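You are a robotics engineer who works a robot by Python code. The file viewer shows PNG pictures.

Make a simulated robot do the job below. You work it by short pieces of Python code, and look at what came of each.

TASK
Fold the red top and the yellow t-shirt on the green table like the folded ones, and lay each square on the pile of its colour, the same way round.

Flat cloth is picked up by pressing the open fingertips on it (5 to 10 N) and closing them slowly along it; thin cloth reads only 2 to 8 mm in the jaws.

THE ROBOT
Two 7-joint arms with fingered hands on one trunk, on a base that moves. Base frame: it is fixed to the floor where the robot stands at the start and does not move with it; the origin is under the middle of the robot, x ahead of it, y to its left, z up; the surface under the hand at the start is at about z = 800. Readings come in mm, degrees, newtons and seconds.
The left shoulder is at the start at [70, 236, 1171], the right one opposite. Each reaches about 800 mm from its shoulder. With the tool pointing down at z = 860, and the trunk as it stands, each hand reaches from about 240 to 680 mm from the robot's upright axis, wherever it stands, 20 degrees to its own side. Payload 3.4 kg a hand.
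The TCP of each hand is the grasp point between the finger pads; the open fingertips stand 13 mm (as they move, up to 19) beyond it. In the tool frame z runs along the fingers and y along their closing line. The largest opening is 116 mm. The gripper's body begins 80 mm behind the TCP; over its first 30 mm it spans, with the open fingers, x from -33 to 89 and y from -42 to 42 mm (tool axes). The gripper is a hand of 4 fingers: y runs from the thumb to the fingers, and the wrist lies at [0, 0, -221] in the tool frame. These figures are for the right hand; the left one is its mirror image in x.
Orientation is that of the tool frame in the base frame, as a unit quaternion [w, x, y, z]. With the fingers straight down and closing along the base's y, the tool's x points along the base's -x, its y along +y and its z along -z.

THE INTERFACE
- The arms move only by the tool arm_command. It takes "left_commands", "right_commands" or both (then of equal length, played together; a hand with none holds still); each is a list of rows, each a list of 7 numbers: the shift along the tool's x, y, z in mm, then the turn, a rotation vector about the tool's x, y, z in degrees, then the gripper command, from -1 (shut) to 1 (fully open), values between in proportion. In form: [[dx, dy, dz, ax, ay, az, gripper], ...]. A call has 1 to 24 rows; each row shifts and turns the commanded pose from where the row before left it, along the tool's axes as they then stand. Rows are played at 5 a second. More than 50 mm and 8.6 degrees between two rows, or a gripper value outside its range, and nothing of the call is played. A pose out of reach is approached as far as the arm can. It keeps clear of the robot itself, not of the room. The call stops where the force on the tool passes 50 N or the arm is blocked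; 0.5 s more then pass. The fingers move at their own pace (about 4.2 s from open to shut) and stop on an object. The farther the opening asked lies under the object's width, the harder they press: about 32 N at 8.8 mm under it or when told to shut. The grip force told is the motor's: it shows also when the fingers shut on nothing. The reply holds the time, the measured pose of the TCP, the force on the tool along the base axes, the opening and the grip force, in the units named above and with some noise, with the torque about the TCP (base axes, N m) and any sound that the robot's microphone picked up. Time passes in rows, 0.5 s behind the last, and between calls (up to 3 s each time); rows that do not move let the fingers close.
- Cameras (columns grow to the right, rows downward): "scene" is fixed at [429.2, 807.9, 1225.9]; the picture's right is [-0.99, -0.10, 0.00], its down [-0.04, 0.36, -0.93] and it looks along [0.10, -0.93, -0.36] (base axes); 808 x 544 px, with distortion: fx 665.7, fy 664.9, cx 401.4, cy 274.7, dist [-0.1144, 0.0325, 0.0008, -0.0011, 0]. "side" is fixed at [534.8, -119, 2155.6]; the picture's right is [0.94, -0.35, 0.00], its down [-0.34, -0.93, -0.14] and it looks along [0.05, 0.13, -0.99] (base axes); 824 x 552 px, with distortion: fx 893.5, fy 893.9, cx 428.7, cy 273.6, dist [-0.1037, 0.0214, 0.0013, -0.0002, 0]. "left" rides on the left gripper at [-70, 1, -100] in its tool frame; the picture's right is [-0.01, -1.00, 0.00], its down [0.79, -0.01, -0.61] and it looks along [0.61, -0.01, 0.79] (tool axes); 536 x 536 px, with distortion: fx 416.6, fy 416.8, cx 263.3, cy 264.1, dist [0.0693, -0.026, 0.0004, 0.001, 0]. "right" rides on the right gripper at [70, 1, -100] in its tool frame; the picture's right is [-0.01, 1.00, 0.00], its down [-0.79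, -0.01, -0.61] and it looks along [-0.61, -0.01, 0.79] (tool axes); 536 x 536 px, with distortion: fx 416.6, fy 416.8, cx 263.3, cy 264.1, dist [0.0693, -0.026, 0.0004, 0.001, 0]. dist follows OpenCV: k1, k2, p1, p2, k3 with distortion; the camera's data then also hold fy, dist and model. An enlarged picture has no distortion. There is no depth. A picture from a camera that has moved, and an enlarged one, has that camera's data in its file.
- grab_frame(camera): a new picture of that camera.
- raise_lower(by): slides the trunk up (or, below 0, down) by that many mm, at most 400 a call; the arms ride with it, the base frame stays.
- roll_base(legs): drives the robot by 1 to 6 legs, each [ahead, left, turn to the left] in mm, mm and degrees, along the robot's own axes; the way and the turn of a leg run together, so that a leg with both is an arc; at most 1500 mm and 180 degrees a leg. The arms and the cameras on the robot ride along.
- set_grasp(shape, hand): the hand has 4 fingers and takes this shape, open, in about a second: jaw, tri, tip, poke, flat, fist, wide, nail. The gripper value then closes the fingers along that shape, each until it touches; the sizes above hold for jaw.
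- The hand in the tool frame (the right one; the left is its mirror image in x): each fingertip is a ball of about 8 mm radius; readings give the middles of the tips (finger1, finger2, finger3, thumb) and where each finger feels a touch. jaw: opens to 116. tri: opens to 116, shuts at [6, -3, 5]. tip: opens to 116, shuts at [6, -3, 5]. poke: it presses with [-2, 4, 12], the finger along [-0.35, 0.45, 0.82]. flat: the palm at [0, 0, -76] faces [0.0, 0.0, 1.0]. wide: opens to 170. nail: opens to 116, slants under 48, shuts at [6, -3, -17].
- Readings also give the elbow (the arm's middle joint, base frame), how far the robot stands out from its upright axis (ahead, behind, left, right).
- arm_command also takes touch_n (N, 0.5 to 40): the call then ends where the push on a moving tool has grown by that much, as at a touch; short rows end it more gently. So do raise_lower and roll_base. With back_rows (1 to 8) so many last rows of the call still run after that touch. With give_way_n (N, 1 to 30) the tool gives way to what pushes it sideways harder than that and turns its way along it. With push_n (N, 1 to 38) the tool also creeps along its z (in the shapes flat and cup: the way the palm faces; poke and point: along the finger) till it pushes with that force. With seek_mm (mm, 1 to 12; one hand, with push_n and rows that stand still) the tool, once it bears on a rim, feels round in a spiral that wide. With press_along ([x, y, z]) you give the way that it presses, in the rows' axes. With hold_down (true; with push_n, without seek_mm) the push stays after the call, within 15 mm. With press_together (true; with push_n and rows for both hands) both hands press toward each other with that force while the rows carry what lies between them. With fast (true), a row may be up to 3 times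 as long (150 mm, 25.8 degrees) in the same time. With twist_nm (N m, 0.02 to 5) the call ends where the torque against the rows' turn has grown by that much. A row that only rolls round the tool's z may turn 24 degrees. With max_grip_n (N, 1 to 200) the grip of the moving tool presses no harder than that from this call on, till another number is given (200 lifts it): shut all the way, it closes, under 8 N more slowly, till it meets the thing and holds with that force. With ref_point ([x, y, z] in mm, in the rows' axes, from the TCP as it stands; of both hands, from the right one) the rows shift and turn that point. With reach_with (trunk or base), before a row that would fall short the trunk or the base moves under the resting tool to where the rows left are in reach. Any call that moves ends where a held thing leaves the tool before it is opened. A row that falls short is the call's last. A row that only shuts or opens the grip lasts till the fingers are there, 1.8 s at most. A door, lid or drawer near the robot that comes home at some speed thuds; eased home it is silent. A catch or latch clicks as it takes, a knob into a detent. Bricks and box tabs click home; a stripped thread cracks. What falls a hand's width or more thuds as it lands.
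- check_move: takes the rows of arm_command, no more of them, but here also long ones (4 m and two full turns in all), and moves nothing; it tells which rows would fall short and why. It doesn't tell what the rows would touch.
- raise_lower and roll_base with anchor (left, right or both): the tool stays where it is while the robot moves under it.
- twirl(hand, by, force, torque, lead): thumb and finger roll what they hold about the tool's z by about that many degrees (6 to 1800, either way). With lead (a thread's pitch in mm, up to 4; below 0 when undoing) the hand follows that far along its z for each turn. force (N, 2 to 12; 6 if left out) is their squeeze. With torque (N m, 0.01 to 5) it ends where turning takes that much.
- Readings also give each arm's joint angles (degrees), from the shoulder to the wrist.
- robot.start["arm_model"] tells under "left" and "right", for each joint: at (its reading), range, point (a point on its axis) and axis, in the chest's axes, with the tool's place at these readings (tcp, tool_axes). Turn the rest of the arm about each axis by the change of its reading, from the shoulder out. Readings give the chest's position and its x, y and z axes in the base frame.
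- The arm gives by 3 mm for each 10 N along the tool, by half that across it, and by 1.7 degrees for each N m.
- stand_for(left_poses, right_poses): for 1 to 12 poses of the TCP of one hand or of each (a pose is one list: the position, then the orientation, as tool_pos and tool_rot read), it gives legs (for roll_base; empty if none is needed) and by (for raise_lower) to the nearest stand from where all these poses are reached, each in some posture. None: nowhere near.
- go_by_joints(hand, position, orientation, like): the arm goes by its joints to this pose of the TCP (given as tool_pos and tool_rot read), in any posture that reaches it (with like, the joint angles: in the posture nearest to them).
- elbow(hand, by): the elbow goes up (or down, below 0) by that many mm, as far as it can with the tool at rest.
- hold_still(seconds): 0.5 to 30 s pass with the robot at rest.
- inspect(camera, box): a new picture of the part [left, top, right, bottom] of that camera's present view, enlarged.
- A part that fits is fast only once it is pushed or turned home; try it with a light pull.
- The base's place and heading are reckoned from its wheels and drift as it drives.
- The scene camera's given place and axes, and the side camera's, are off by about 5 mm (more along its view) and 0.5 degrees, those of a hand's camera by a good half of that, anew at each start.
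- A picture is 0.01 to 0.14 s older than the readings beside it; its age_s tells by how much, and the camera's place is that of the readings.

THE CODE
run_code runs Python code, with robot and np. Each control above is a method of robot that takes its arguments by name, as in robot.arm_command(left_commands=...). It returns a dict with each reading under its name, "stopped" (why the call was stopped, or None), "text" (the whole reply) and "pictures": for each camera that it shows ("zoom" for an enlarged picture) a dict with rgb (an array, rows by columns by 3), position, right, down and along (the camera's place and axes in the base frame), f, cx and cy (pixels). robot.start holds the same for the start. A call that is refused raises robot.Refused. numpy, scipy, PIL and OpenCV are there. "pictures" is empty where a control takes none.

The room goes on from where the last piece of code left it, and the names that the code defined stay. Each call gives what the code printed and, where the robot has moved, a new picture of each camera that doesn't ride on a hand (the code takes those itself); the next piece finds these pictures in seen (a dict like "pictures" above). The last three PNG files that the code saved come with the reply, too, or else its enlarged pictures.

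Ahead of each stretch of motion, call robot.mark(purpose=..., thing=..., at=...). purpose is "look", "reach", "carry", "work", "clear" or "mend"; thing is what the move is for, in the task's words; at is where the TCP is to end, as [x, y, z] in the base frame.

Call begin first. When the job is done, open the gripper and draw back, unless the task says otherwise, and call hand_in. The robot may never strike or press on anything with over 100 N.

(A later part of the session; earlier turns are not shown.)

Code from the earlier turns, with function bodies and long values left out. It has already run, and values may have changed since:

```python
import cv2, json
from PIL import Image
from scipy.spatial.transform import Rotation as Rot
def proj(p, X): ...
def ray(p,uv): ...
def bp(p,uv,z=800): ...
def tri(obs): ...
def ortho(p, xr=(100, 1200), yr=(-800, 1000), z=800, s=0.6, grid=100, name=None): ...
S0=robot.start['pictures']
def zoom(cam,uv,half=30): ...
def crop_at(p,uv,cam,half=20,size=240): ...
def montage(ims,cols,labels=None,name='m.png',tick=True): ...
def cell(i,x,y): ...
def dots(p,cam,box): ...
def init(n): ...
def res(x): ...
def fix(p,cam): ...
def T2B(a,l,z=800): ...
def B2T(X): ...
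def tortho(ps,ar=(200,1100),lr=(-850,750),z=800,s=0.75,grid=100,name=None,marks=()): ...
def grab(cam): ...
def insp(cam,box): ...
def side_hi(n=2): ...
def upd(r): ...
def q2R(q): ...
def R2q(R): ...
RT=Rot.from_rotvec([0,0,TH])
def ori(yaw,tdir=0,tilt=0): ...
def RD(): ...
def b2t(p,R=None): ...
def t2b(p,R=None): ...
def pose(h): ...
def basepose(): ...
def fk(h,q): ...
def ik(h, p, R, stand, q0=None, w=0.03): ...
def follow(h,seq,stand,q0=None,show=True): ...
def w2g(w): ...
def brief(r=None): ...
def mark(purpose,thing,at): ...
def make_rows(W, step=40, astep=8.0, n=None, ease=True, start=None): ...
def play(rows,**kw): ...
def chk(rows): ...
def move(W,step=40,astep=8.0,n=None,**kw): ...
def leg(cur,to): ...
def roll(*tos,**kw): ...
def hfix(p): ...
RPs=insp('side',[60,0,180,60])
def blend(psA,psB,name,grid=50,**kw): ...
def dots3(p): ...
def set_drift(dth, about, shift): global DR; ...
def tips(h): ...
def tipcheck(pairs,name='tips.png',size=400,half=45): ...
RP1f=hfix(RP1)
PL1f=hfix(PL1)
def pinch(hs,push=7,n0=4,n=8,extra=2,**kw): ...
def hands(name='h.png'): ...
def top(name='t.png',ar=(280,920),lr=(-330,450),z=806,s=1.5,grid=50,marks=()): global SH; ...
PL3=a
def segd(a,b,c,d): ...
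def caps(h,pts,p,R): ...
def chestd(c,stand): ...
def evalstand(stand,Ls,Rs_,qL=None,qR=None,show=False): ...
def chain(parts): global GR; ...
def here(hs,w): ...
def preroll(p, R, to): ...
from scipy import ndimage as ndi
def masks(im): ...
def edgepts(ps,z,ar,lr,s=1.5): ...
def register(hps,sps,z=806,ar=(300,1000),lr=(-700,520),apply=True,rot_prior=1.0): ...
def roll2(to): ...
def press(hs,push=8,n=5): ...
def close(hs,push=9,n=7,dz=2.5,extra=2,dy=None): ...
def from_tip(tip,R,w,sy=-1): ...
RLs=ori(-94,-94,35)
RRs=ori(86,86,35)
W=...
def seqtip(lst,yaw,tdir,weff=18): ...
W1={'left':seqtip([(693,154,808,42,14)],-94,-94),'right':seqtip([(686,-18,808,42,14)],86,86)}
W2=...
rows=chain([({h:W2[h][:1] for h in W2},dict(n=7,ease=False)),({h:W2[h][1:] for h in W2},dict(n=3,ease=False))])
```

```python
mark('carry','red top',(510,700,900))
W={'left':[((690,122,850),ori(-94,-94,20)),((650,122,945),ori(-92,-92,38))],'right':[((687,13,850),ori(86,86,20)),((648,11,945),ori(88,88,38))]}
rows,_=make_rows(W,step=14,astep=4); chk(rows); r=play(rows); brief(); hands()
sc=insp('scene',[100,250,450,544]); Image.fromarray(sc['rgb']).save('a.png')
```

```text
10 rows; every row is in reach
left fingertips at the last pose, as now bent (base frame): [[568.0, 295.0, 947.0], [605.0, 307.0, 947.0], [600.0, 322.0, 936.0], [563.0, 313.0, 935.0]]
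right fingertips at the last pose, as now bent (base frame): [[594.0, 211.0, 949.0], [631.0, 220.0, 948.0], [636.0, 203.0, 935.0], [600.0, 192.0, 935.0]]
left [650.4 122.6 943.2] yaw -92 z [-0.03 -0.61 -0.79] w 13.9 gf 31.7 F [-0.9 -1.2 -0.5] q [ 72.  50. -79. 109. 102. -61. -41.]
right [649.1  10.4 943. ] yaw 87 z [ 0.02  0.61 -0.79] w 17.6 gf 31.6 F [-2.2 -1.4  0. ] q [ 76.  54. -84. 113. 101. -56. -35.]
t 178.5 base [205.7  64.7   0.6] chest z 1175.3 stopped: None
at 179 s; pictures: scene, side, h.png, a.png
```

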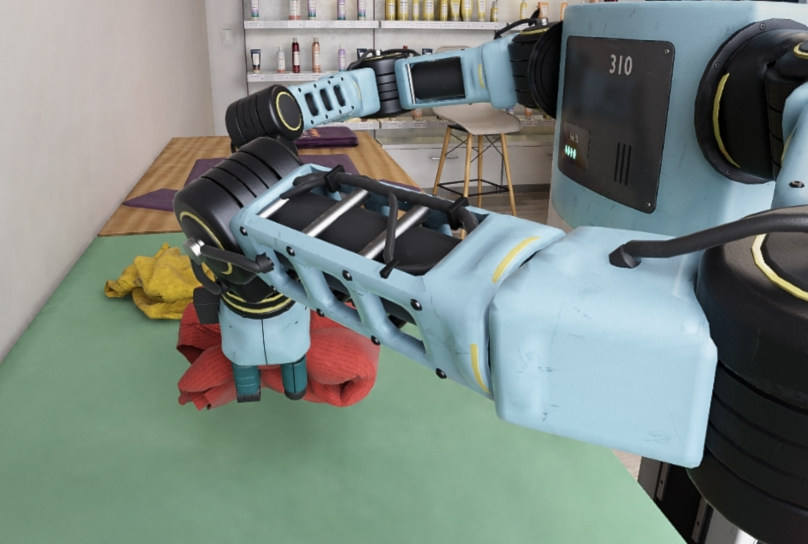

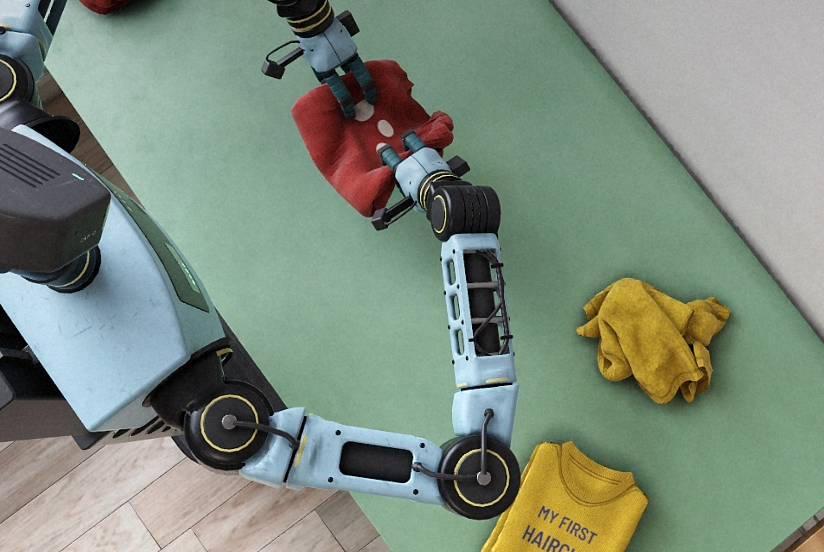

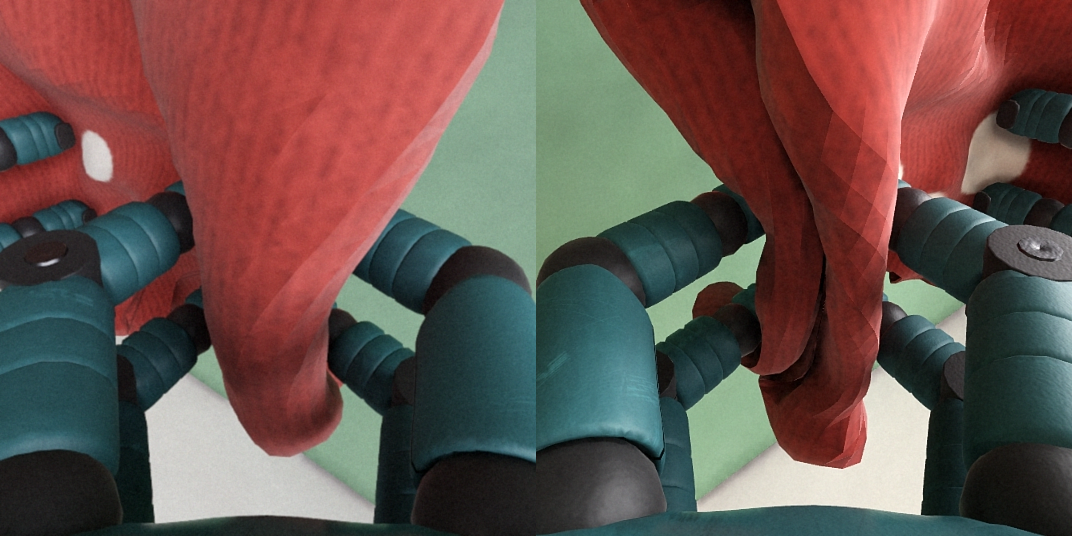

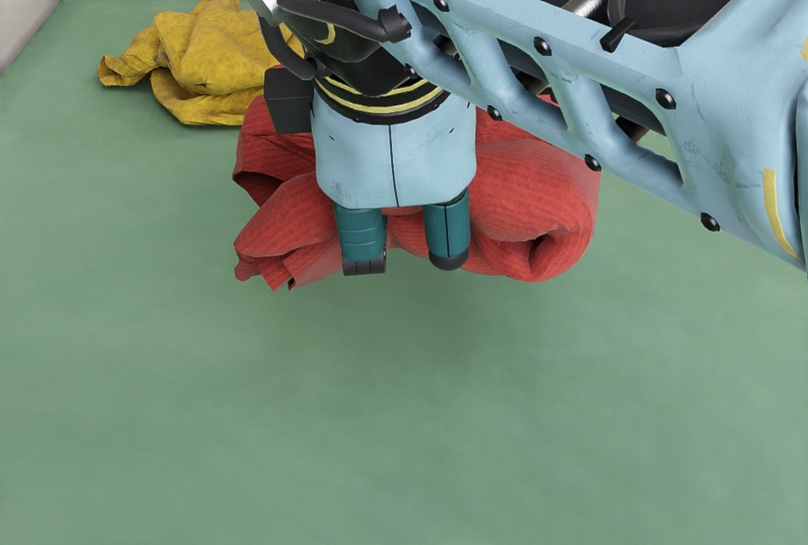

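```python
def rp(x,y): return (535-(x-.4)/1.8,535-(y-.4)/1.8)
for n,o in [('hem top R',[(RP1f,rp(783,730)),(PL3,(148,493))]),('hem bot R',[(RP1f,rp(720,797)),(PL3,(166,460))]),
            ('fold corner bot',[(RP1f,rp(112,603)),(RPs,(333,166))]),('fold corner top',[(RP1f,rp(160,505)),(RPs,(366,44))]),('fold corner mid',[(RP1f,rp(120,545)),(RPs,(348,115))])]:
    X,e=tri(o); print(n,np.round(B2T(X),1),np.round(e,1))
for n,xy,z in [('hemTL',(888,272),835),('hemTR',(783,730),832),('collarL',(860,338),848),('collarR',(820,560),848),('shL',(795,248),848),('foldL',(240,167),850),('sideL mid',(520,182),855),('fold mid',(130,320),840),('foldR',(75,470),835),('sideR mid',(420,590),845),('cuffA',(180,747),806)]:
    print(n,np.round(B2T(bp(RP1f,rp(*xy),z)),1))
tortho([PL1f,RP1f],ar=(340,660),lr=(480,800),z=842,s=2.8,grid=20,name='rp_o.png');
```

```text
hem top R [615.7 523.  832.3] [0.3 0.3]
hem bot R [605.2 525.1 803.9] [0.9 0.9]
fold corner bot [436.8 535.9 802.5] [1.4 1.4]
fold corner top [460.7 528.5 847. ] [0.3 0.3]
fold corner mid [447.7 526.9 831.5] [1.1 1.1]
hemTL [599.9 712.9 835. ]
hemTR [615.5 523.7 832. ]
collarL [601.2 656.  848. ]
collarR [611.6 564.  848. ]
shL [575.3 692.5 848. ]
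foldL [416.5 673.3 850. ]
sideL mid [497.2 685.7 855. ]
fold mid [413.5 605.5 840. ]
foldR [426.4 546.9 835. ]
sideR mid [528.3 524.1 845. ]
cuffA [478.6 492.6 806. ]
at 179 s; pictures: rp_o.png
```

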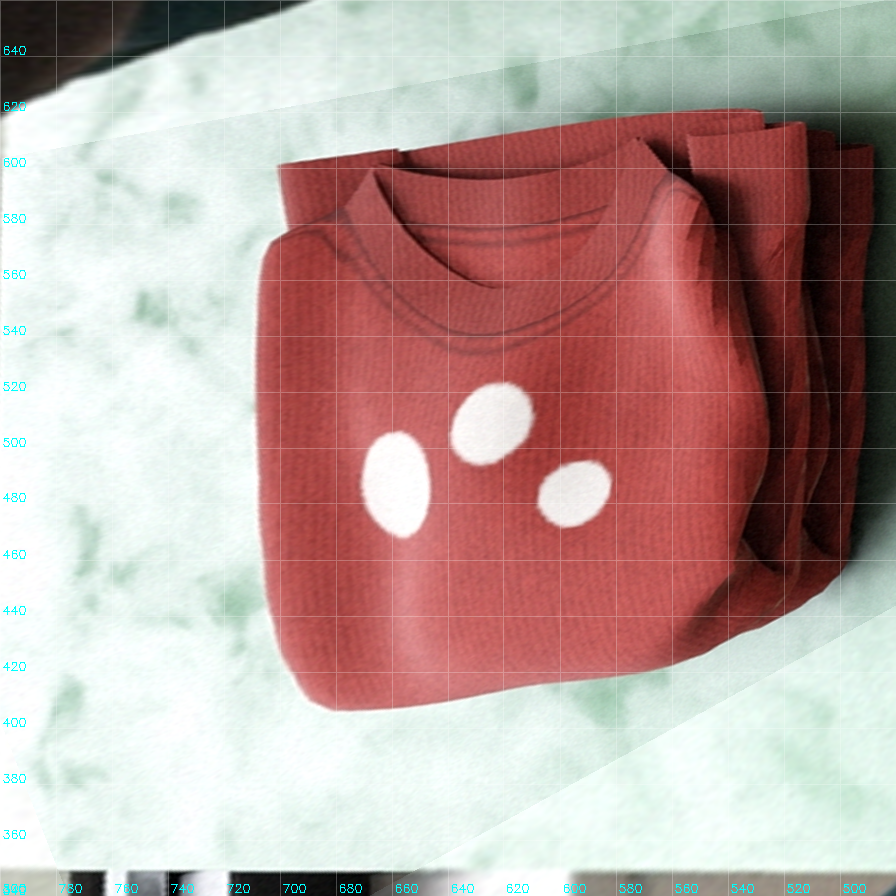

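```python
import os,glob
fs=sorted(glob.glob('*left*')); print(len(fs),fs[:12])
for uv in [(305,511),(200,492),(110,476),(440,378)]: print(uv,np.round(B2T(bp(PL1f,uv,800))))
im=Image.open([f for f in fs if f[0].isdigit()][5]); print(im.info)
montage([np.array(Image.open(f).convert('RGB')) for f in fs if f[0].isdigit()][2:8],3,[f for f in fs if f[0].isdigit()][2:8],name='m.png',tick=False)
```

```text
1 ['left0.png']
(305, 511) [303. 892. 800.]
(200, 492) [481. 893. 800.]
(110, 476) [618. 890. 800.]
(440, 378) [300. 525. 800.]
Traceback (most recent call last):
  File "code70", line 5, in <module>
    im=Image.open([f for f in fs if f[0].isdigit()][5]); print(im.info)
                  ~~~~~~~~~~~~~~~~~~~~~~~~~~~~~~~~~^^^
IndexError: list index out of range
at 179 s; pictures: none, as the robot has not moved
```

```python
print(sorted(os.listdir('.'))[:10],len(os.listdir('.')))
montage([cv2.resize(p['rgb'],None,fx=1.5,fy=1.5) for p in (S0['left'],PL1f)],2,name='m.png',tick=False)
# the wall corner seen while the top hung from (832,202,1191)
Rh=RT.inv()*q2R([0.207,0.552,0.753,0.292]); ph=np.array([831.9,201.6,1191.5])
cam=dict(S0['left']); R0=q2R(robot.start['left_tool_rot']); p0=np.array(robot.start['left_tool_pos'])
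Rrel=RT*Rot.from_rotvec([0,0,np.radians(-1)])*Rh*R0.inv()
for k in ('right','down','along'): cam[k]=Rrel.apply(S0['left'][k])
cam['position']=RT.apply(ph)+Rrel.apply(S0['left']['position']-p0)
c=B2T(cam['position'])
for uv in [(322,405),(270,460),(225,505),(340,270)]:
    d=B2T(ray(cam,uv)[0]); print(uv,np.round(c+d*(1025-c[0])/d[0]))
print(np.round(B2T(bp(cam,(400,440),800))))
```

```text
['.link', '.mark', '.new', '.shown', 'a.png', 'b.png', 'b1.png', 'b2.png', 'corner.png', 'h.png'] 36
(322, 405) [1025.  925.  785.]
(270, 460) [1025.  910.  956.]
(225, 505) [1025.  890. 1071.]
(340, 270) [1025.  550.  790.]
[855. 840. 800.]
at 179 s; pictures: m.png
```

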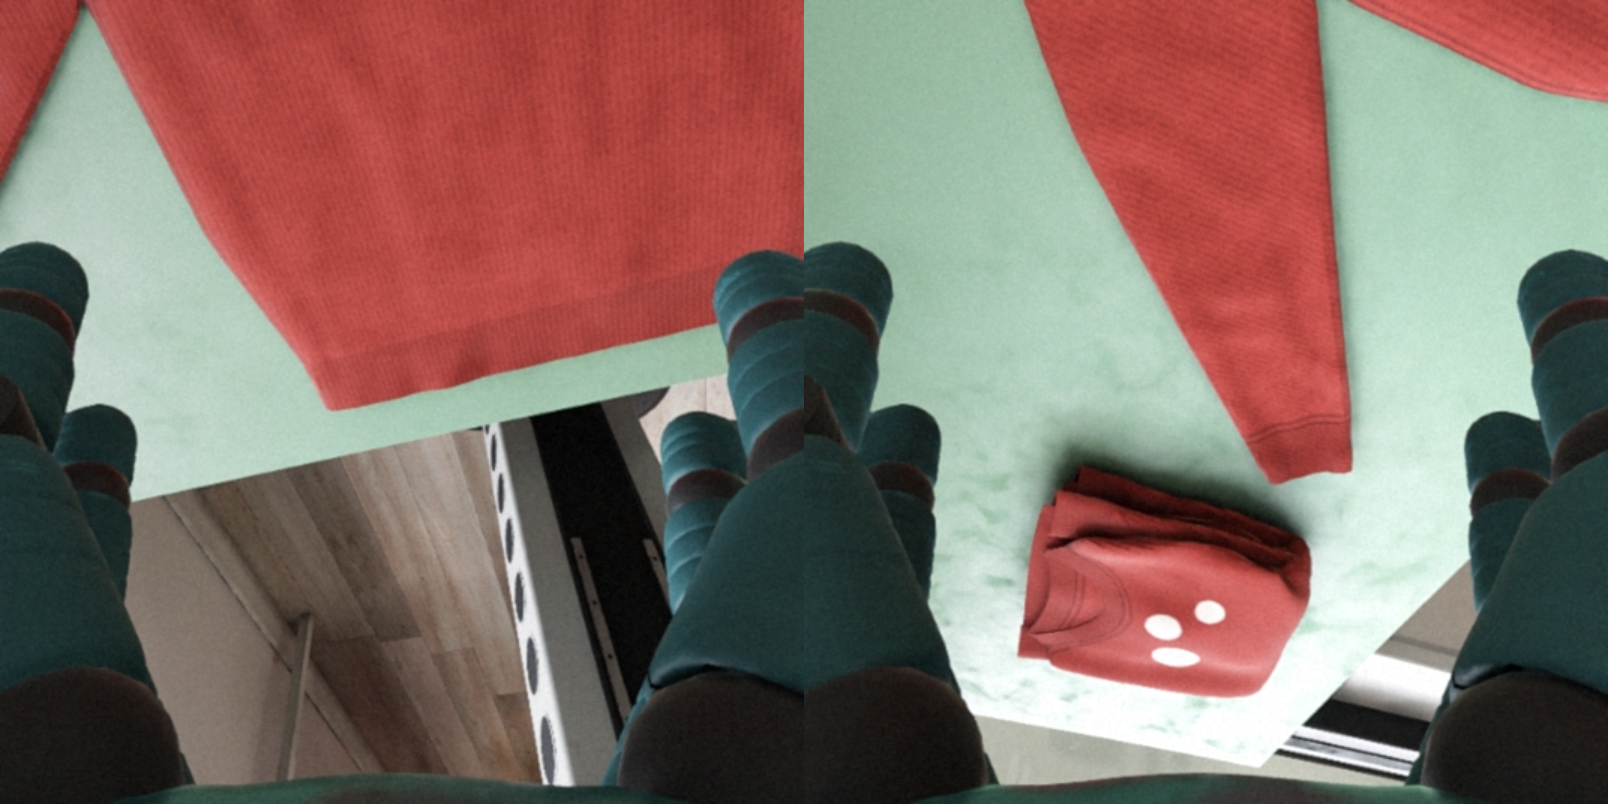

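```python
Ls=[((517,667,945),ori(-87,-87,30)),((517,667,880),ori(-87,-87,30)),((515,705,890),ori(-87,-87,22)),((515,700,960),ori(-87,-87,10))]
Rq=[((527,557,945),ori(93,93,35)),((527,557,880),ori(93,93,35)),((530,518,890),ori(93,93,28)),((530,520,960),ori(93,93,10))]
res_=[]
for hd in (10,20,30,40):
  for a0 in (0,60,120):
    for l0 in (250,310,370,430):
        st=(a0,l0,hd,1175)
        oL=follow('left',Ls,st,None,False); oR=follow('right',Rq,st,None,False)
        err=max(o[1] for o in oL+oR); ml=max(max(o[3][3][1]+65,o[3][5][1]+55) for o in oL)
        if err<1 and ml<880: print(st,round(ml),'q4',[round(o[0][3]) for o in oL],[round(o[0][3]) for o in oR],'q2',round(min(o[0][1] for o in oR)),'elb',np.round(oL[0][3][3]))
```

```text
(0, 310, 10, 1175) 843 q4 [57, 53, 53, 64] [51, 45, 52, 25] q2 -20 elb [ 207.  760. 1138.]
(60, 310, 10, 1175) 864 q4 [80, 76, 76, 85] [72, 68, 73, 57] q2 -7 elb [ 207.  799. 1139.]
(120, 250, 10, 1175) 843 q4 [86, 82, 82, 93] [70, 66, 72, 52] q2 -19 elb [ 207.  761. 1150.]
(0, 310, 20, 1175) 843 q4 [30, 13, 11, 42] [71, 67, 72, 57] q2 6 elb [ 216.  702. 1147.]
(0, 370, 20, 1175) 843 q4 [47, 41, 42, 53] [84, 80, 84, 74] q2 20 elb [ 206.  775. 1139.]
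(60, 250, 20, 1175) 843 q4 [51, 45, 45, 61] [71, 67, 73, 55] q2 -4 elb [ 214.  709. 1140.]
(60, 310, 20, 1175) 843 q4 [65, 61, 61, 71] [87, 83, 88, 75] q2 11 elb [ 206.  774. 1135.]
(120, 250, 20, 1175) 843 q4 [74, 70, 70, 82] [85, 81, 86, 70] q2 -1 elb [ 208.  747. 1137.]
(120, 310, 20, 1175) 872 q4 [85, 82, 82, 91] [99, 95, 100, 88] q2 12 elb [ 208.  807. 1135.]
(60, 310, 30, 1175) 843 q4 [42, 36, 36, 52] [100, 96, 100, 90] q2 28 elb [ 211.  725. 1141.]
(60, 370, 30, 1175) 854 q4 [56, 51, 52, 61] [110, 107, 111, 102] q2 41 elb [ 206.  789. 1135.]
(120, 250, 30, 1175) 843 q4 [57, 52, 52, 66] [97, 94, 99, 85] q2 15 elb [ 213.  716. 1137.]
(120, 310, 30, 1175) 845 q4 [70, 67, 67, 77] [111, 107, 111, 101] q2 28 elb [ 206.  779. 1132.]
(60, 430, 40, 1175) 843 q4 [39, 30, 33, 44] [128, 124, 127, 123] q2 71 elb [ 206.  777. 1142.]
(120, 310, 40, 1175) 843 q4 [50, 45, 45, 59] [121, 117, 122, 112] q2 43 elb [ 210.  733. 1137.]
(120, 370, 40, 1175) 859 q4 [62, 58, 59, 68] [132, 127, 131, 124] q2 56 elb [ 207.  794. 1132.]
at 179 s; pictures: none, as the robot has not moved
```

```python
S_P=(90,290,20)
pl,Rl=preroll((516,660,950),ori(-86,-86,32),S_P); pr,Rr=preroll((526,548,950),ori(94,94,34),S_P)
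rows,_=make_rows({'left':[(pl,Rl)],'right':[(pr,Rr)]},step=22,astep=4); chk(rows)
r=play(rows); brief()
if not r['stopped']:
    r=roll2(S_P); brief(); print(r['text'][-700:])
HL,HR=hands()
```

```text
8 rows; every row is in reach
left fingertips at the last pose, as now bent (base frame): [[596.0, 464.0, 953.0], [634.0, 467.0, 952.0], [633.0, 485.0, 943.0], [595.0, 484.0, 944.0]]
right fingertips at the last pose, as now bent (base frame): [[600.0, 378.0, 955.0], [638.0, 379.0, 955.0], [639.0, 360.0, 945.0], [602.0, 358.0, 944.0]]
left [731.2 272.  948.8] yaw -105 z [-0.14 -0.52 -0.84] w 13.9 gf 31.9 F [-1.1 -1.3 -0.3] q [ 77.  49. -76.  77. 112. -85. -80.]
right [702.3 163.5 950.1] yaw 75 z [ 0.15  0.54 -0.83] w 17.6 gf 31.7 F [-1.6 -1.6 -0.4] q [ 83.  21. -89.  93.  84. -55.  -3.]
t 185.3 base [205.7  64.7   0.6] chest z 1174.6 stopped: None
left [514.5 657.6 949.1] yaw -86 z [ 0.05 -0.53 -0.84] w 13.9 gf 32.3 F [-0.5 -1.8 -0.9] q [ 77.  49. -76.  77. 112. -85. -81.]
right [524.5 545.8 950.3] yaw 95 z [-0.04  0.56 -0.83] w 17.6 gf 31.6 F [-1.2 -2.5 -0.3] q [ 83.  21. -89.  93.  84. -55.  -2.]
t 187.7 base [ 94.1 283.7  20.8] chest z 1174.6 stopped: None
elbow: [-58.0, 795.0, 1135.0]
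right_tool_pos: [327.1, 682.6, 950.3]
right_tool_rot: [-0.058, -0.194, 0.936, 0.286]
right_wrist_force: [-0.4, -2.7, -0.3]
right_ft_torque: [0.43, -0.08, -0.16]
right_width: 17.6
right_grasp_force: 31.6
right_shape: jaw
right_fingertips: [[19.4, 13.0, 3.0], [-18.8, 11.4, 3.0], [-18.5, -8.5, 1.1], [18.9, -9.9, 1.1]]
right_joint angles: [83.0, 21.3, -88.6, 93.3, 84.5, -55.0, -2.3]
right_elbow: [459.0, 272.0, 1143.0]
trunk travel left (down, up): [-681.0, 259.0]
robot x, y, heading: [4.0, 295.9, 39.6]
stands out: [600.0, 260.0, 490.0, 370.0]
chest position: [7.2, 302.3, 1174.6]
chest axes: [[0.7715, 0.6363, -0.003], [-0.6363, 0.7715, -0.002], [0.0011, 0.0034, 1.0]]
at 188 s; pictures: scene, side, h.png
```

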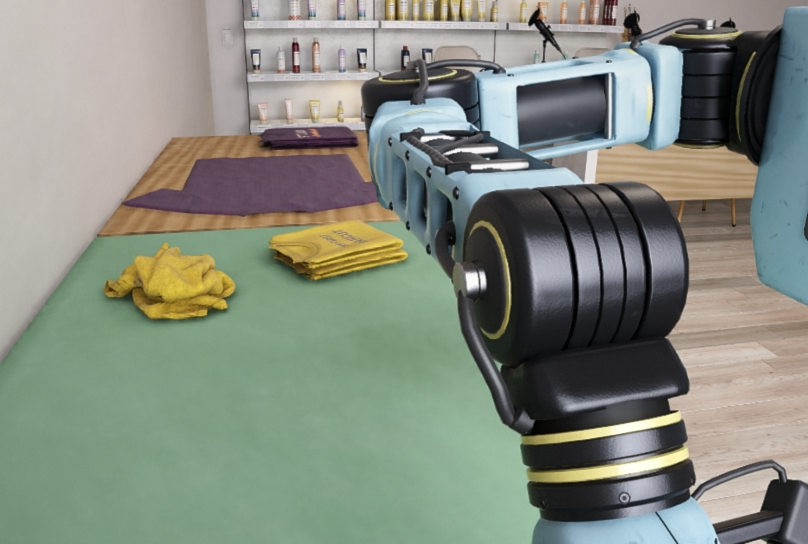

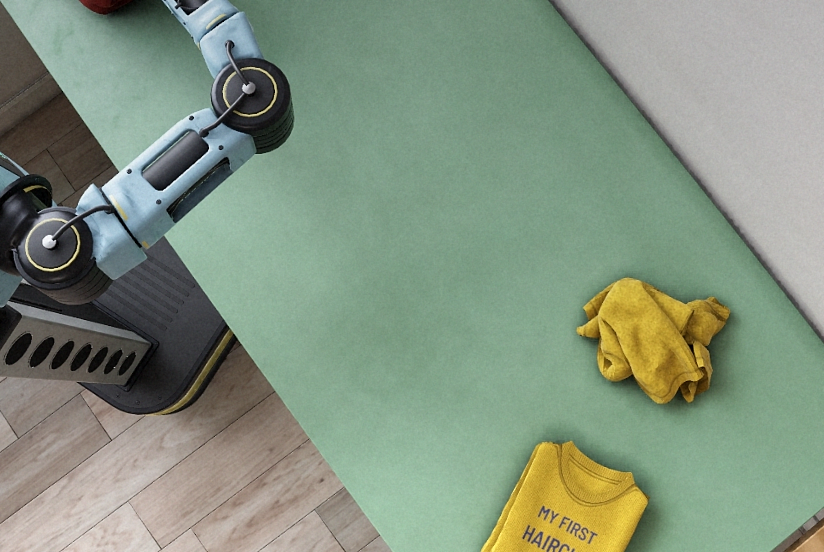

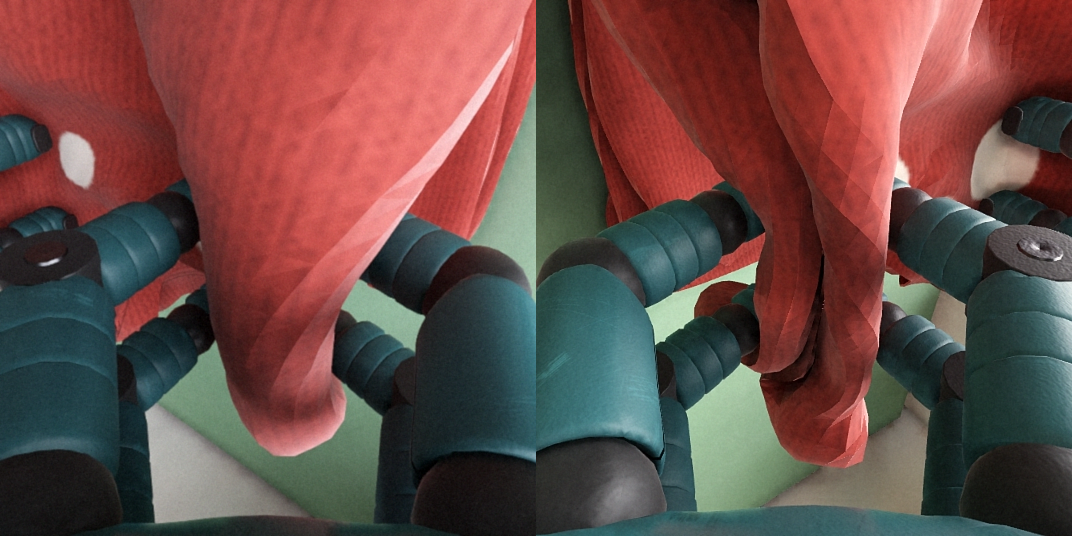

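```python
a=tortho([HL],ar=(400,680),lr=(600,780),s=3,z=830,grid=20); b=tortho([HR],ar=(400,680),lr=(460,640),s=3,z=830,grid=20)
montage([a,b],2,name='m.png',tick=False)
z2=insp('left',[330,0,536,300]); z3=insp('right',[0,0,260,340]); montage([z2['rgb'],z3['rgb']],2,name='b.png',tick=False)
for uv in [(900,409),(770,510)]: print(np.round(B2T(bp(HR,(uv[0]-536+8,uv[1]-2),800))))
for uv in [(160,408),(320,512)]: print(np.round(B2T(bp(HL,uv,800))))
```

```text
[1023.  895.  800.]
[1069.  652.  800.]
[1037.  416.  800.]
[1013.  687.  800.]
at 188 s; pictures: m.png, b.png
```

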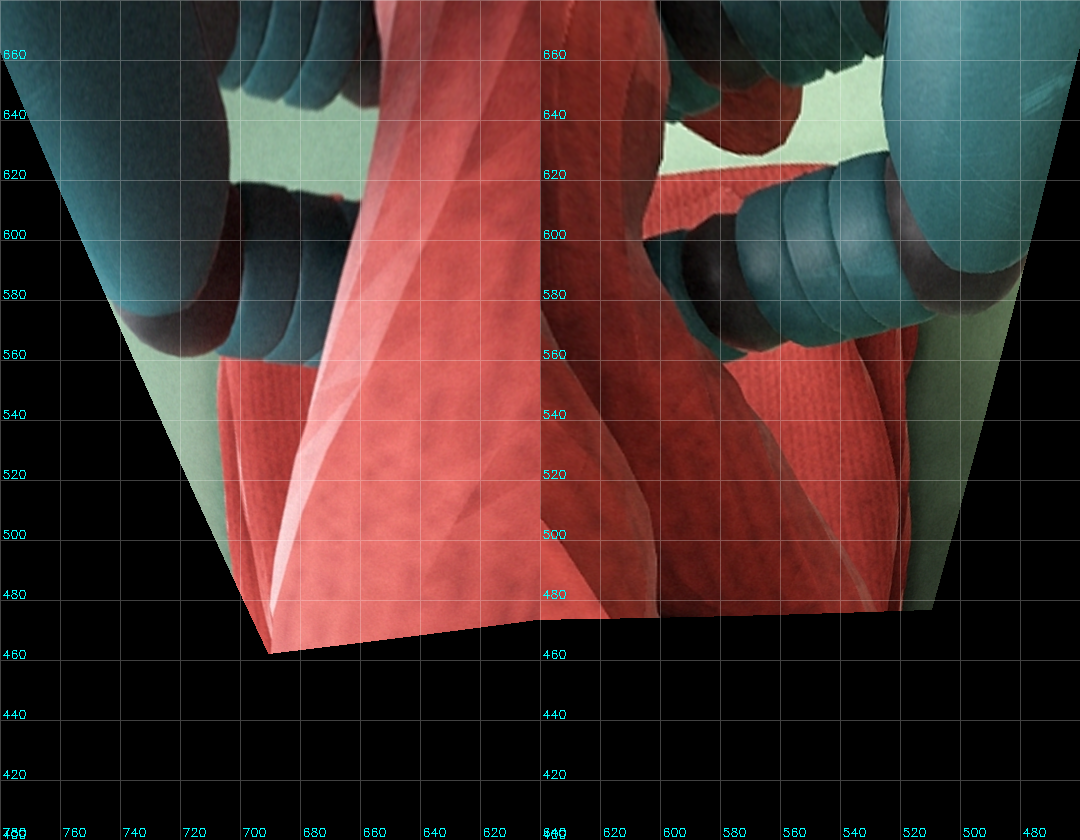

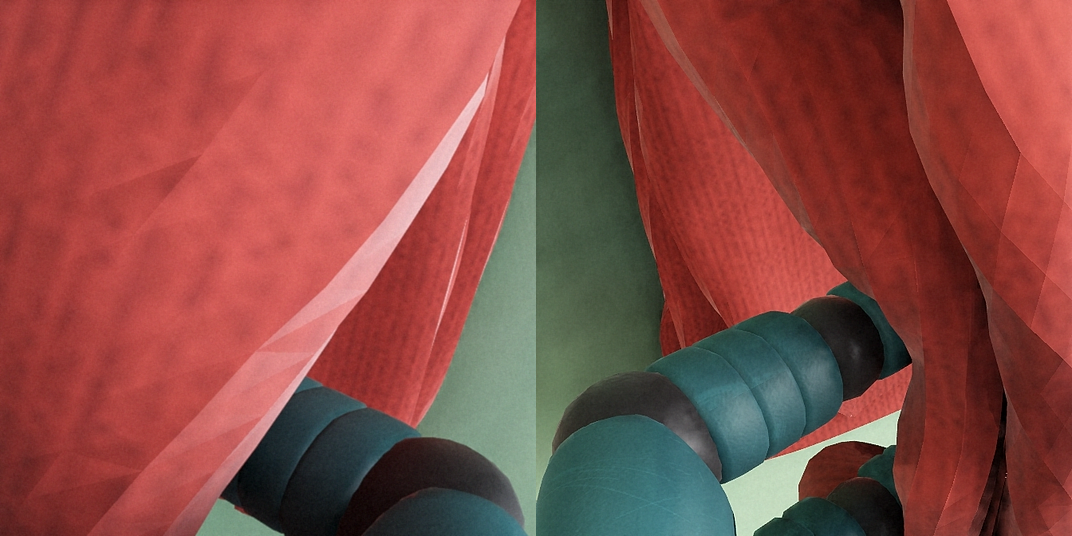

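```python
mark('carry','red top',(521,664,873))
W={'left':[((520.5,663,915),ori(-86.5,-86.5,31)),((520.5,664,874),ori(-86.5,-86.5,30))],'right':[((531.5,553,915),ori(93.5,93.5,32)),((531.5,552,874),ori(93.5,93.5,30))]}
rows,_=make_rows(W,step=10); chk(rows); r=play(rows,touch_n=5); brief(); print(np.round(tips('left')),np.round(tips('right'))); HL,HR=hands()
```

```text
8 rows; every row is in reach
left fingertips at the last pose, as now bent (base frame): [[273.0, 773.0, 877.0], [308.0, 788.0, 877.0], [301.0, 805.0, 868.0], [266.0, 791.0, 869.0]]
right fingertips at the last pose, as now bent (base frame): [[310.0, 695.0, 878.0], [345.0, 709.0, 878.0], [353.0, 691.0, 869.0], [318.0, 676.0, 868.0]]
left [521.3 663.  874.9] yaw -87 z [ 0.03 -0.5  -0.86] w 13.9 gf 32.3 F [ 0.3 -1.1  0.9] q [ 70.  44. -78.  70. 108. -80. -87.]
right [532.2 551.2 874.5] yaw 93 z [-0.03  0.51 -0.86] w 17.6 gf 31.8 F [-1.1 -2.5  1.5] q [ 77.  16. -92.  84.  80. -52.  -4.]
t 191.4 base [ 94.1 283.8  20.8] chest z 1174.7 stopped: None
[[504. 649. 877.]
 [541. 652. 878.]
 [539. 670. 869.]
 [502. 668. 870.]] [[512. 563. 879.]
 [550. 564. 878.]
 [551. 546. 869.]
 [514. 542. 869.]]
at 191 s; pictures: scene, side, h.png
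```

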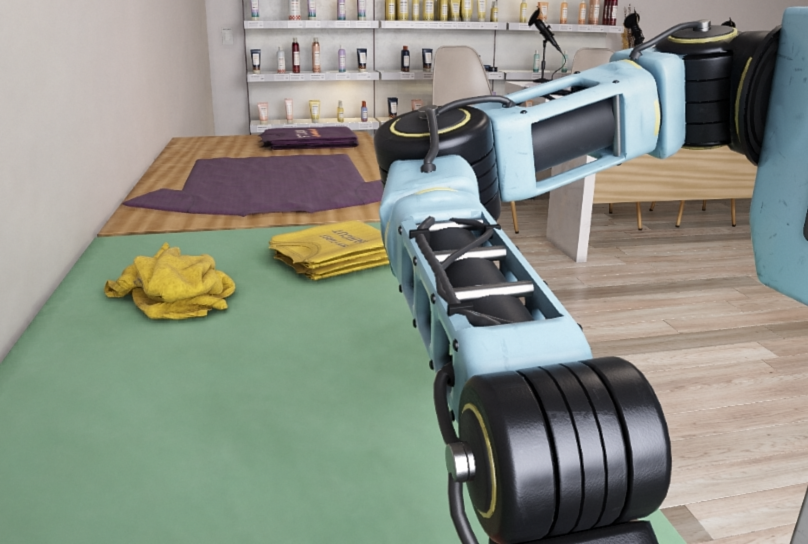

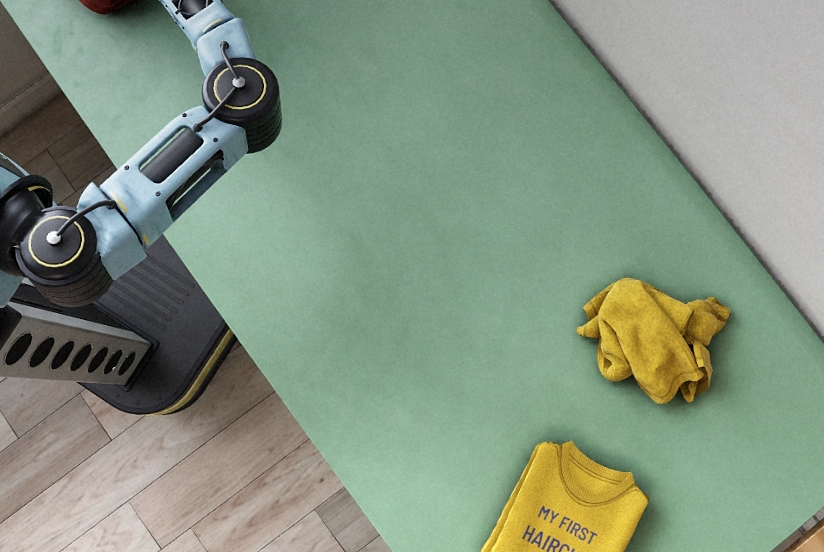

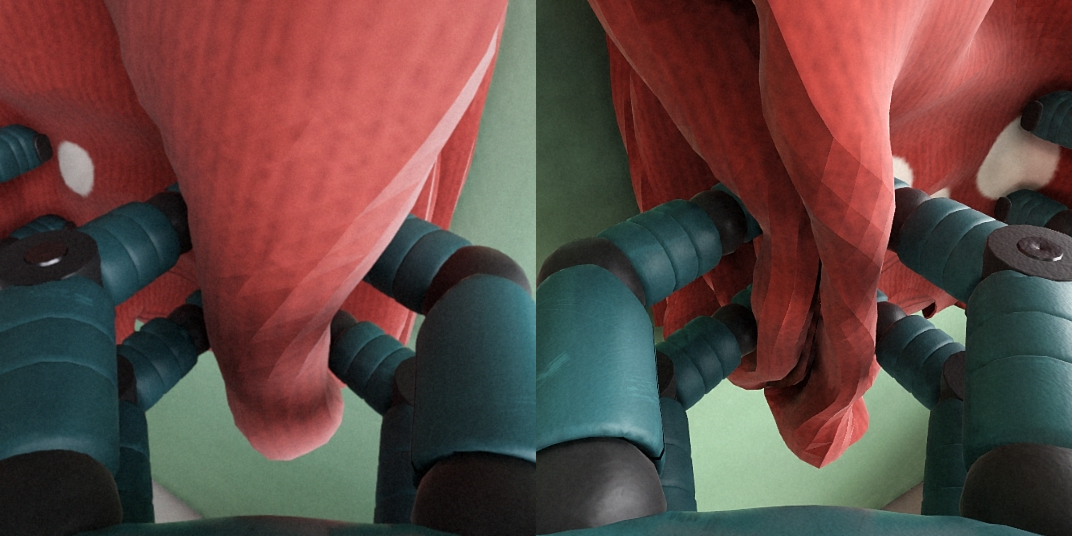

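```python
mark('clear','red top',(490,700,975))
Lw=seqtip([(520,676,862,14,28),(519,706,861,46,22),(518,730,862,52,20),(517,748,868,52,17)],-86.5,-86.5,16)
Rw=seqtip([(533,539,862,18,28),(535,510,861,46,23),(536,487,862,52,22),(537,468,868,52,20)],93.5,93.5,16)
GR={'left':w2g(10),'right':w2g(12)}
rows=chain([({'left':Lw[:1],'right':Rw[:1]},dict(n=2,ease=False)),({'left':Lw[1:2],'right':Rw[1:2]},dict(n=7,ease=False)),
 ({'left':Lw[2:],'right':Rw[2:]},dict(n=6,ease=False)),
 ({'left':[((510,718,925),ori(-86.5,-86.5,12),60),((470,690,985),ori(-86,-86,10),90)],'right':[((535,490,925),ori(93.5,93.5,18),60),((490,490,985),ori(94,94,18),90)]},dict(step=22))])
chk(rows); r=play(rows); brief(); HL,HR=hands()
```

```text
21 rows; every row is in reach
left fingertips at the last pose, as now bent (base frame): [[217.0, 781.0, 983.0], [251.0, 797.0, 983.0], [244.0, 815.0, 981.0], [208.0, 801.0, 983.0]]
right fingertips at the last pose, as now bent (base frame): [[289.0, 624.0, 986.0], [324.0, 638.0, 986.0], [332.0, 619.0, 981.0], [297.0, 603.0, 981.0]]
left [469.5 689.9 984.5] yaw -86 z [ 0.01 -0.17 -0.99] w 90.9 gf 0.0 F [ 0.1 -0.8 -0.9] q [ 87.  56. -81.  95.  98. -93. -68.]
right [489.1 490.6 984.7] yaw 94 z [-0.02  0.3  -0.95] w 90.5 gf 0.1 F [-0.4 -1.9  0.1] q [ 93.  21. -89. 101.  90. -74.   7.]
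t 196.1 base [ 94.1 283.8  20.8] chest z 1174.8 stopped: None
at 196 s; pictures: scene, side, h.png
```

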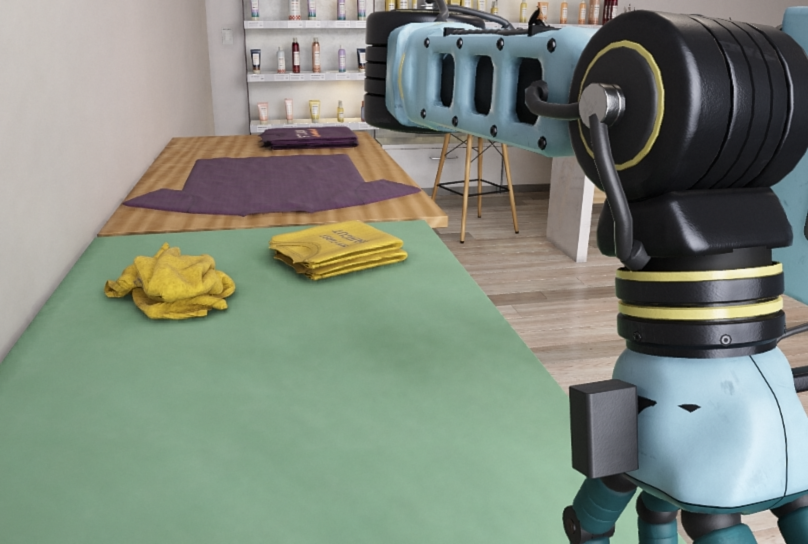

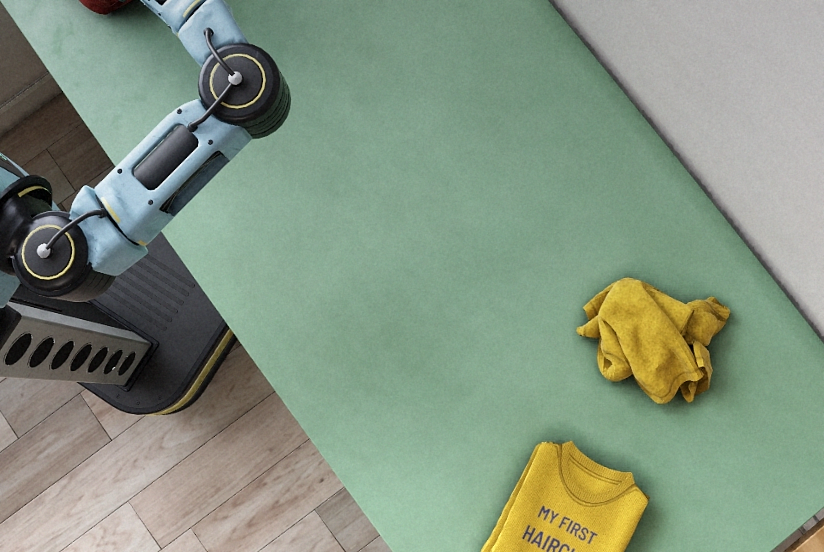

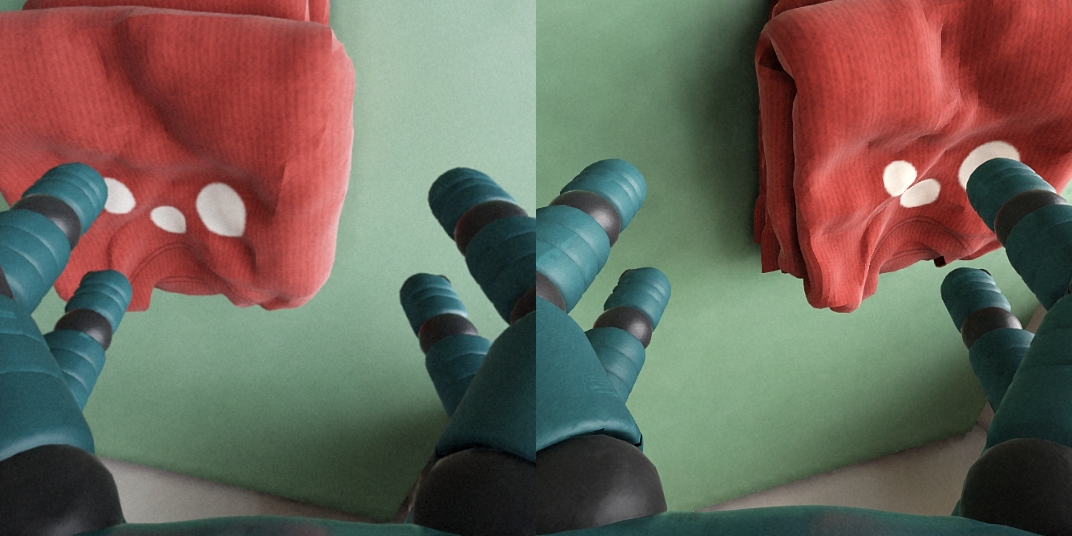

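```python
a=tortho([HL],ar=(380,680),lr=(470,760),s=2.4,z=885,grid=20); b=tortho([HR],ar=(380,680),lr=(470,760),s=2.4,z=885,grid=20)
montage([a,b],2,name='m.png',tick=False)
ZL=hfix(insp('left',[20,0,380,330])); ZR=hfix(insp('right',[190,0,536,330])); montage([cv2.resize(ZL['rgb'],None,fx=1.4,fy=1.4),cv2.resize(ZR['rgb'],None,fx=1.4,fy=1.4)],2,name='b.png',tick=False)
for n,ul,ur in [('mid dot',(168,219),(920-536,192)),('small',(116,195),(900-536,179))]:
    X,e=tri([(HL,ul),(HR,ur)]); print(n,np.round(B2T(X),1),np.round(e,1))
z=insp('side',[60,0,180,60]); Image.fromarray(z['rgb']).save('a.png')
```

```text
mid dot [542.4 613.7 870.4] [0.7 0.7]
small [524.5 588.2 882.4] [0.1 0.1]
at 196 s; pictures: m.png, b.png, a.png
```

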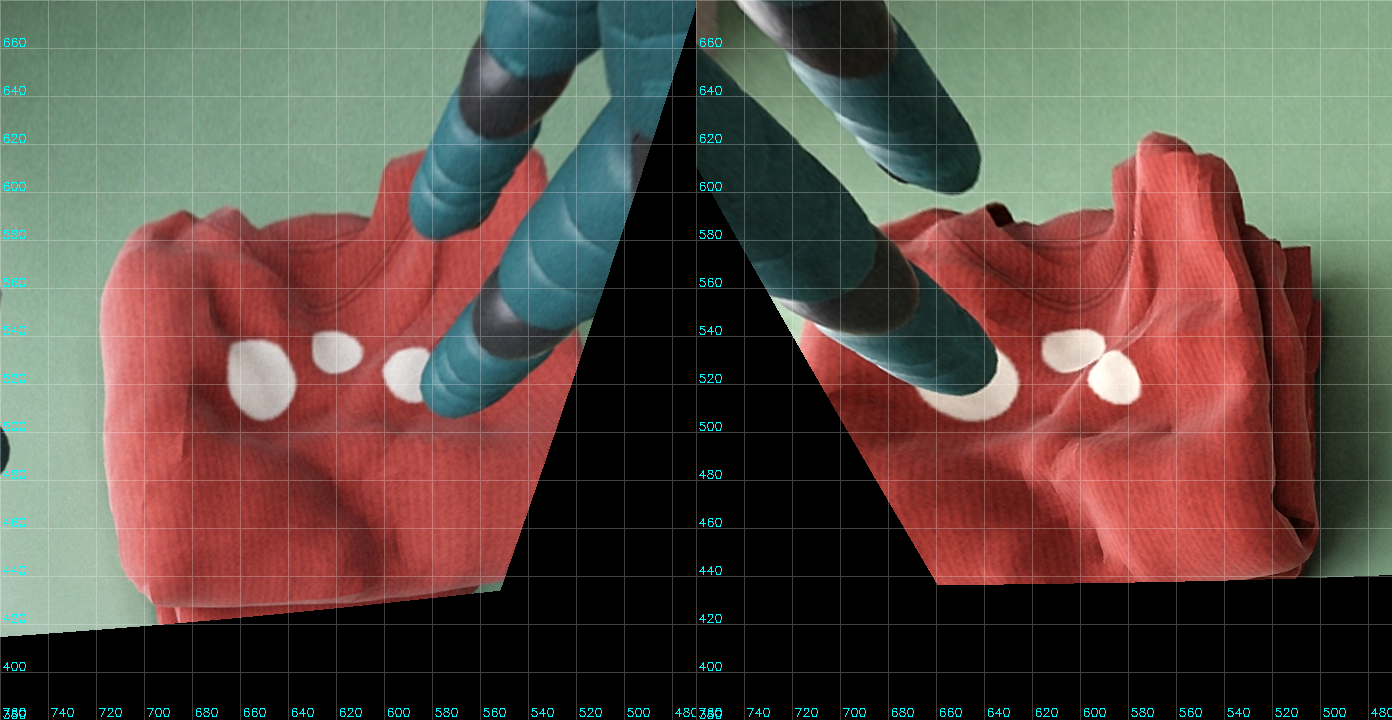

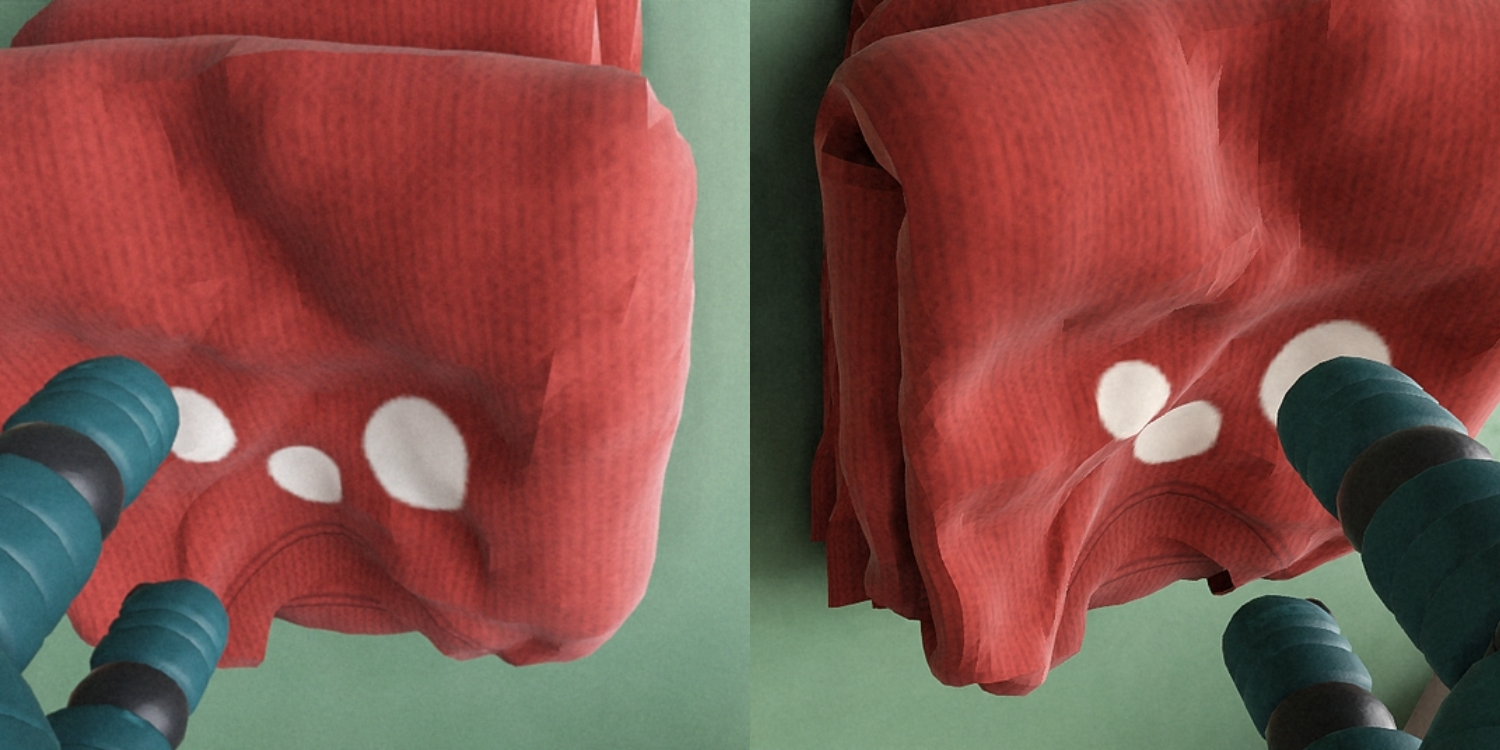

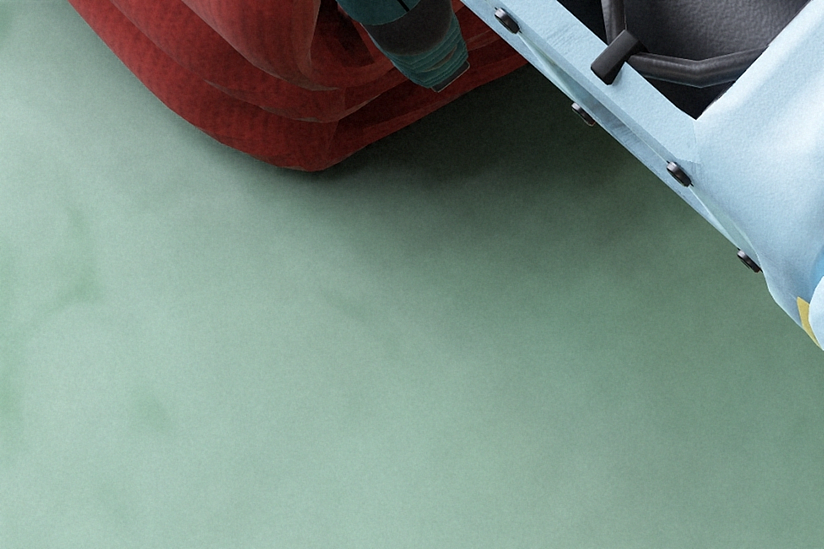

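```python
def sweep(pA,pB,ar,lr,zs,s=1.5,win=21,hp=4):
    vol=[]
    for z in zs:
        I=[]
        for p in (pA,pB):
            g=tortho(p,ar=ar,lr=lr,z=z,s=s,grid=0)[...,0].astype(np.float32); g=cv2.GaussianBlur(g,(0,0),.8); I.append(g-cv2.GaussianBlur(g,(0,0),hp))
        bl=lambda x:cv2.GaussianBlur(x,(0,0),win/3)
        vol.append(bl(I[0]*I[1])/np.sqrt(bl(I[0]**2)*bl(I[1]**2)+1e-2))
    vol=ndi.gaussian_filter1d(np.array(vol),1,axis=0); return np.array(zs)[vol.argmax(0)],vol.max(0)
Hm,Cm=sweep([HL,ZL],[HR,ZR],(420,640),(500,730),np.arange(845,925,1.0),s=2,win=27)
for a_ in range(620,430,-20):
    print(a_,' '.join(('%4d'%Hm[int((640-a_)*2),int((730-l_)*2)] if Cm[int((640-a_)*2),int((730-l_)*2)]>.3 else '   .') for l_ in range(710,510,-15)))
```

```text
620    .    .    .    .    .    .    .  872  862    .    .    .    .    .
600    .  868  867    .    .    .  856    .    .    .    .    .    .    .
580    .    .    .    .    .    .    .    .    .    .    .    .    .    .
560    .    .    .    .    .    .    .  867    .  876    .    .    .    .
540    .    .    .  858    .    .  873    .    .    .    .    .    .    .
520    .    .    .    .  914  875    .    .  883    .    .    .    .    .
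500    .    .    .  914  883    .    .    .    .    .    .    .    .  856
480  855    .    .    .    .    .  887    .    .    .    .    .    .    .
460    .    .    .    .    .    .    .    .    .    .    .    .    .    .
440  847    .    .    .    .    .    .    .    .  895    .  868  852    .
at 196 s; pictures: none, as the robot has not moved
```

```python
Ya=insp('side',[640,325,740,410]); Yb=insp('side',[650,275,750,345]); Yc=insp('side',[570,272,670,385])
for n,p in zip('abc',(Ya,Yb,Yc)):
    im=p['rgb'].astype(np.float32); g=cv2.GaussianBlur(im,(0,0),1.0); im=np.clip(g+1.2*(g-cv2.GaussianBlur(im,(0,0),6)),0,255)
    Image.fromarray(cv2.resize(im.astype(np.uint8),None,fx=1.4,fy=1.4,interpolation=cv2.INTER_CUBIC)).save(n+'.png')
```

```text
at 196 s; pictures: a.png, b.png, c.png
```

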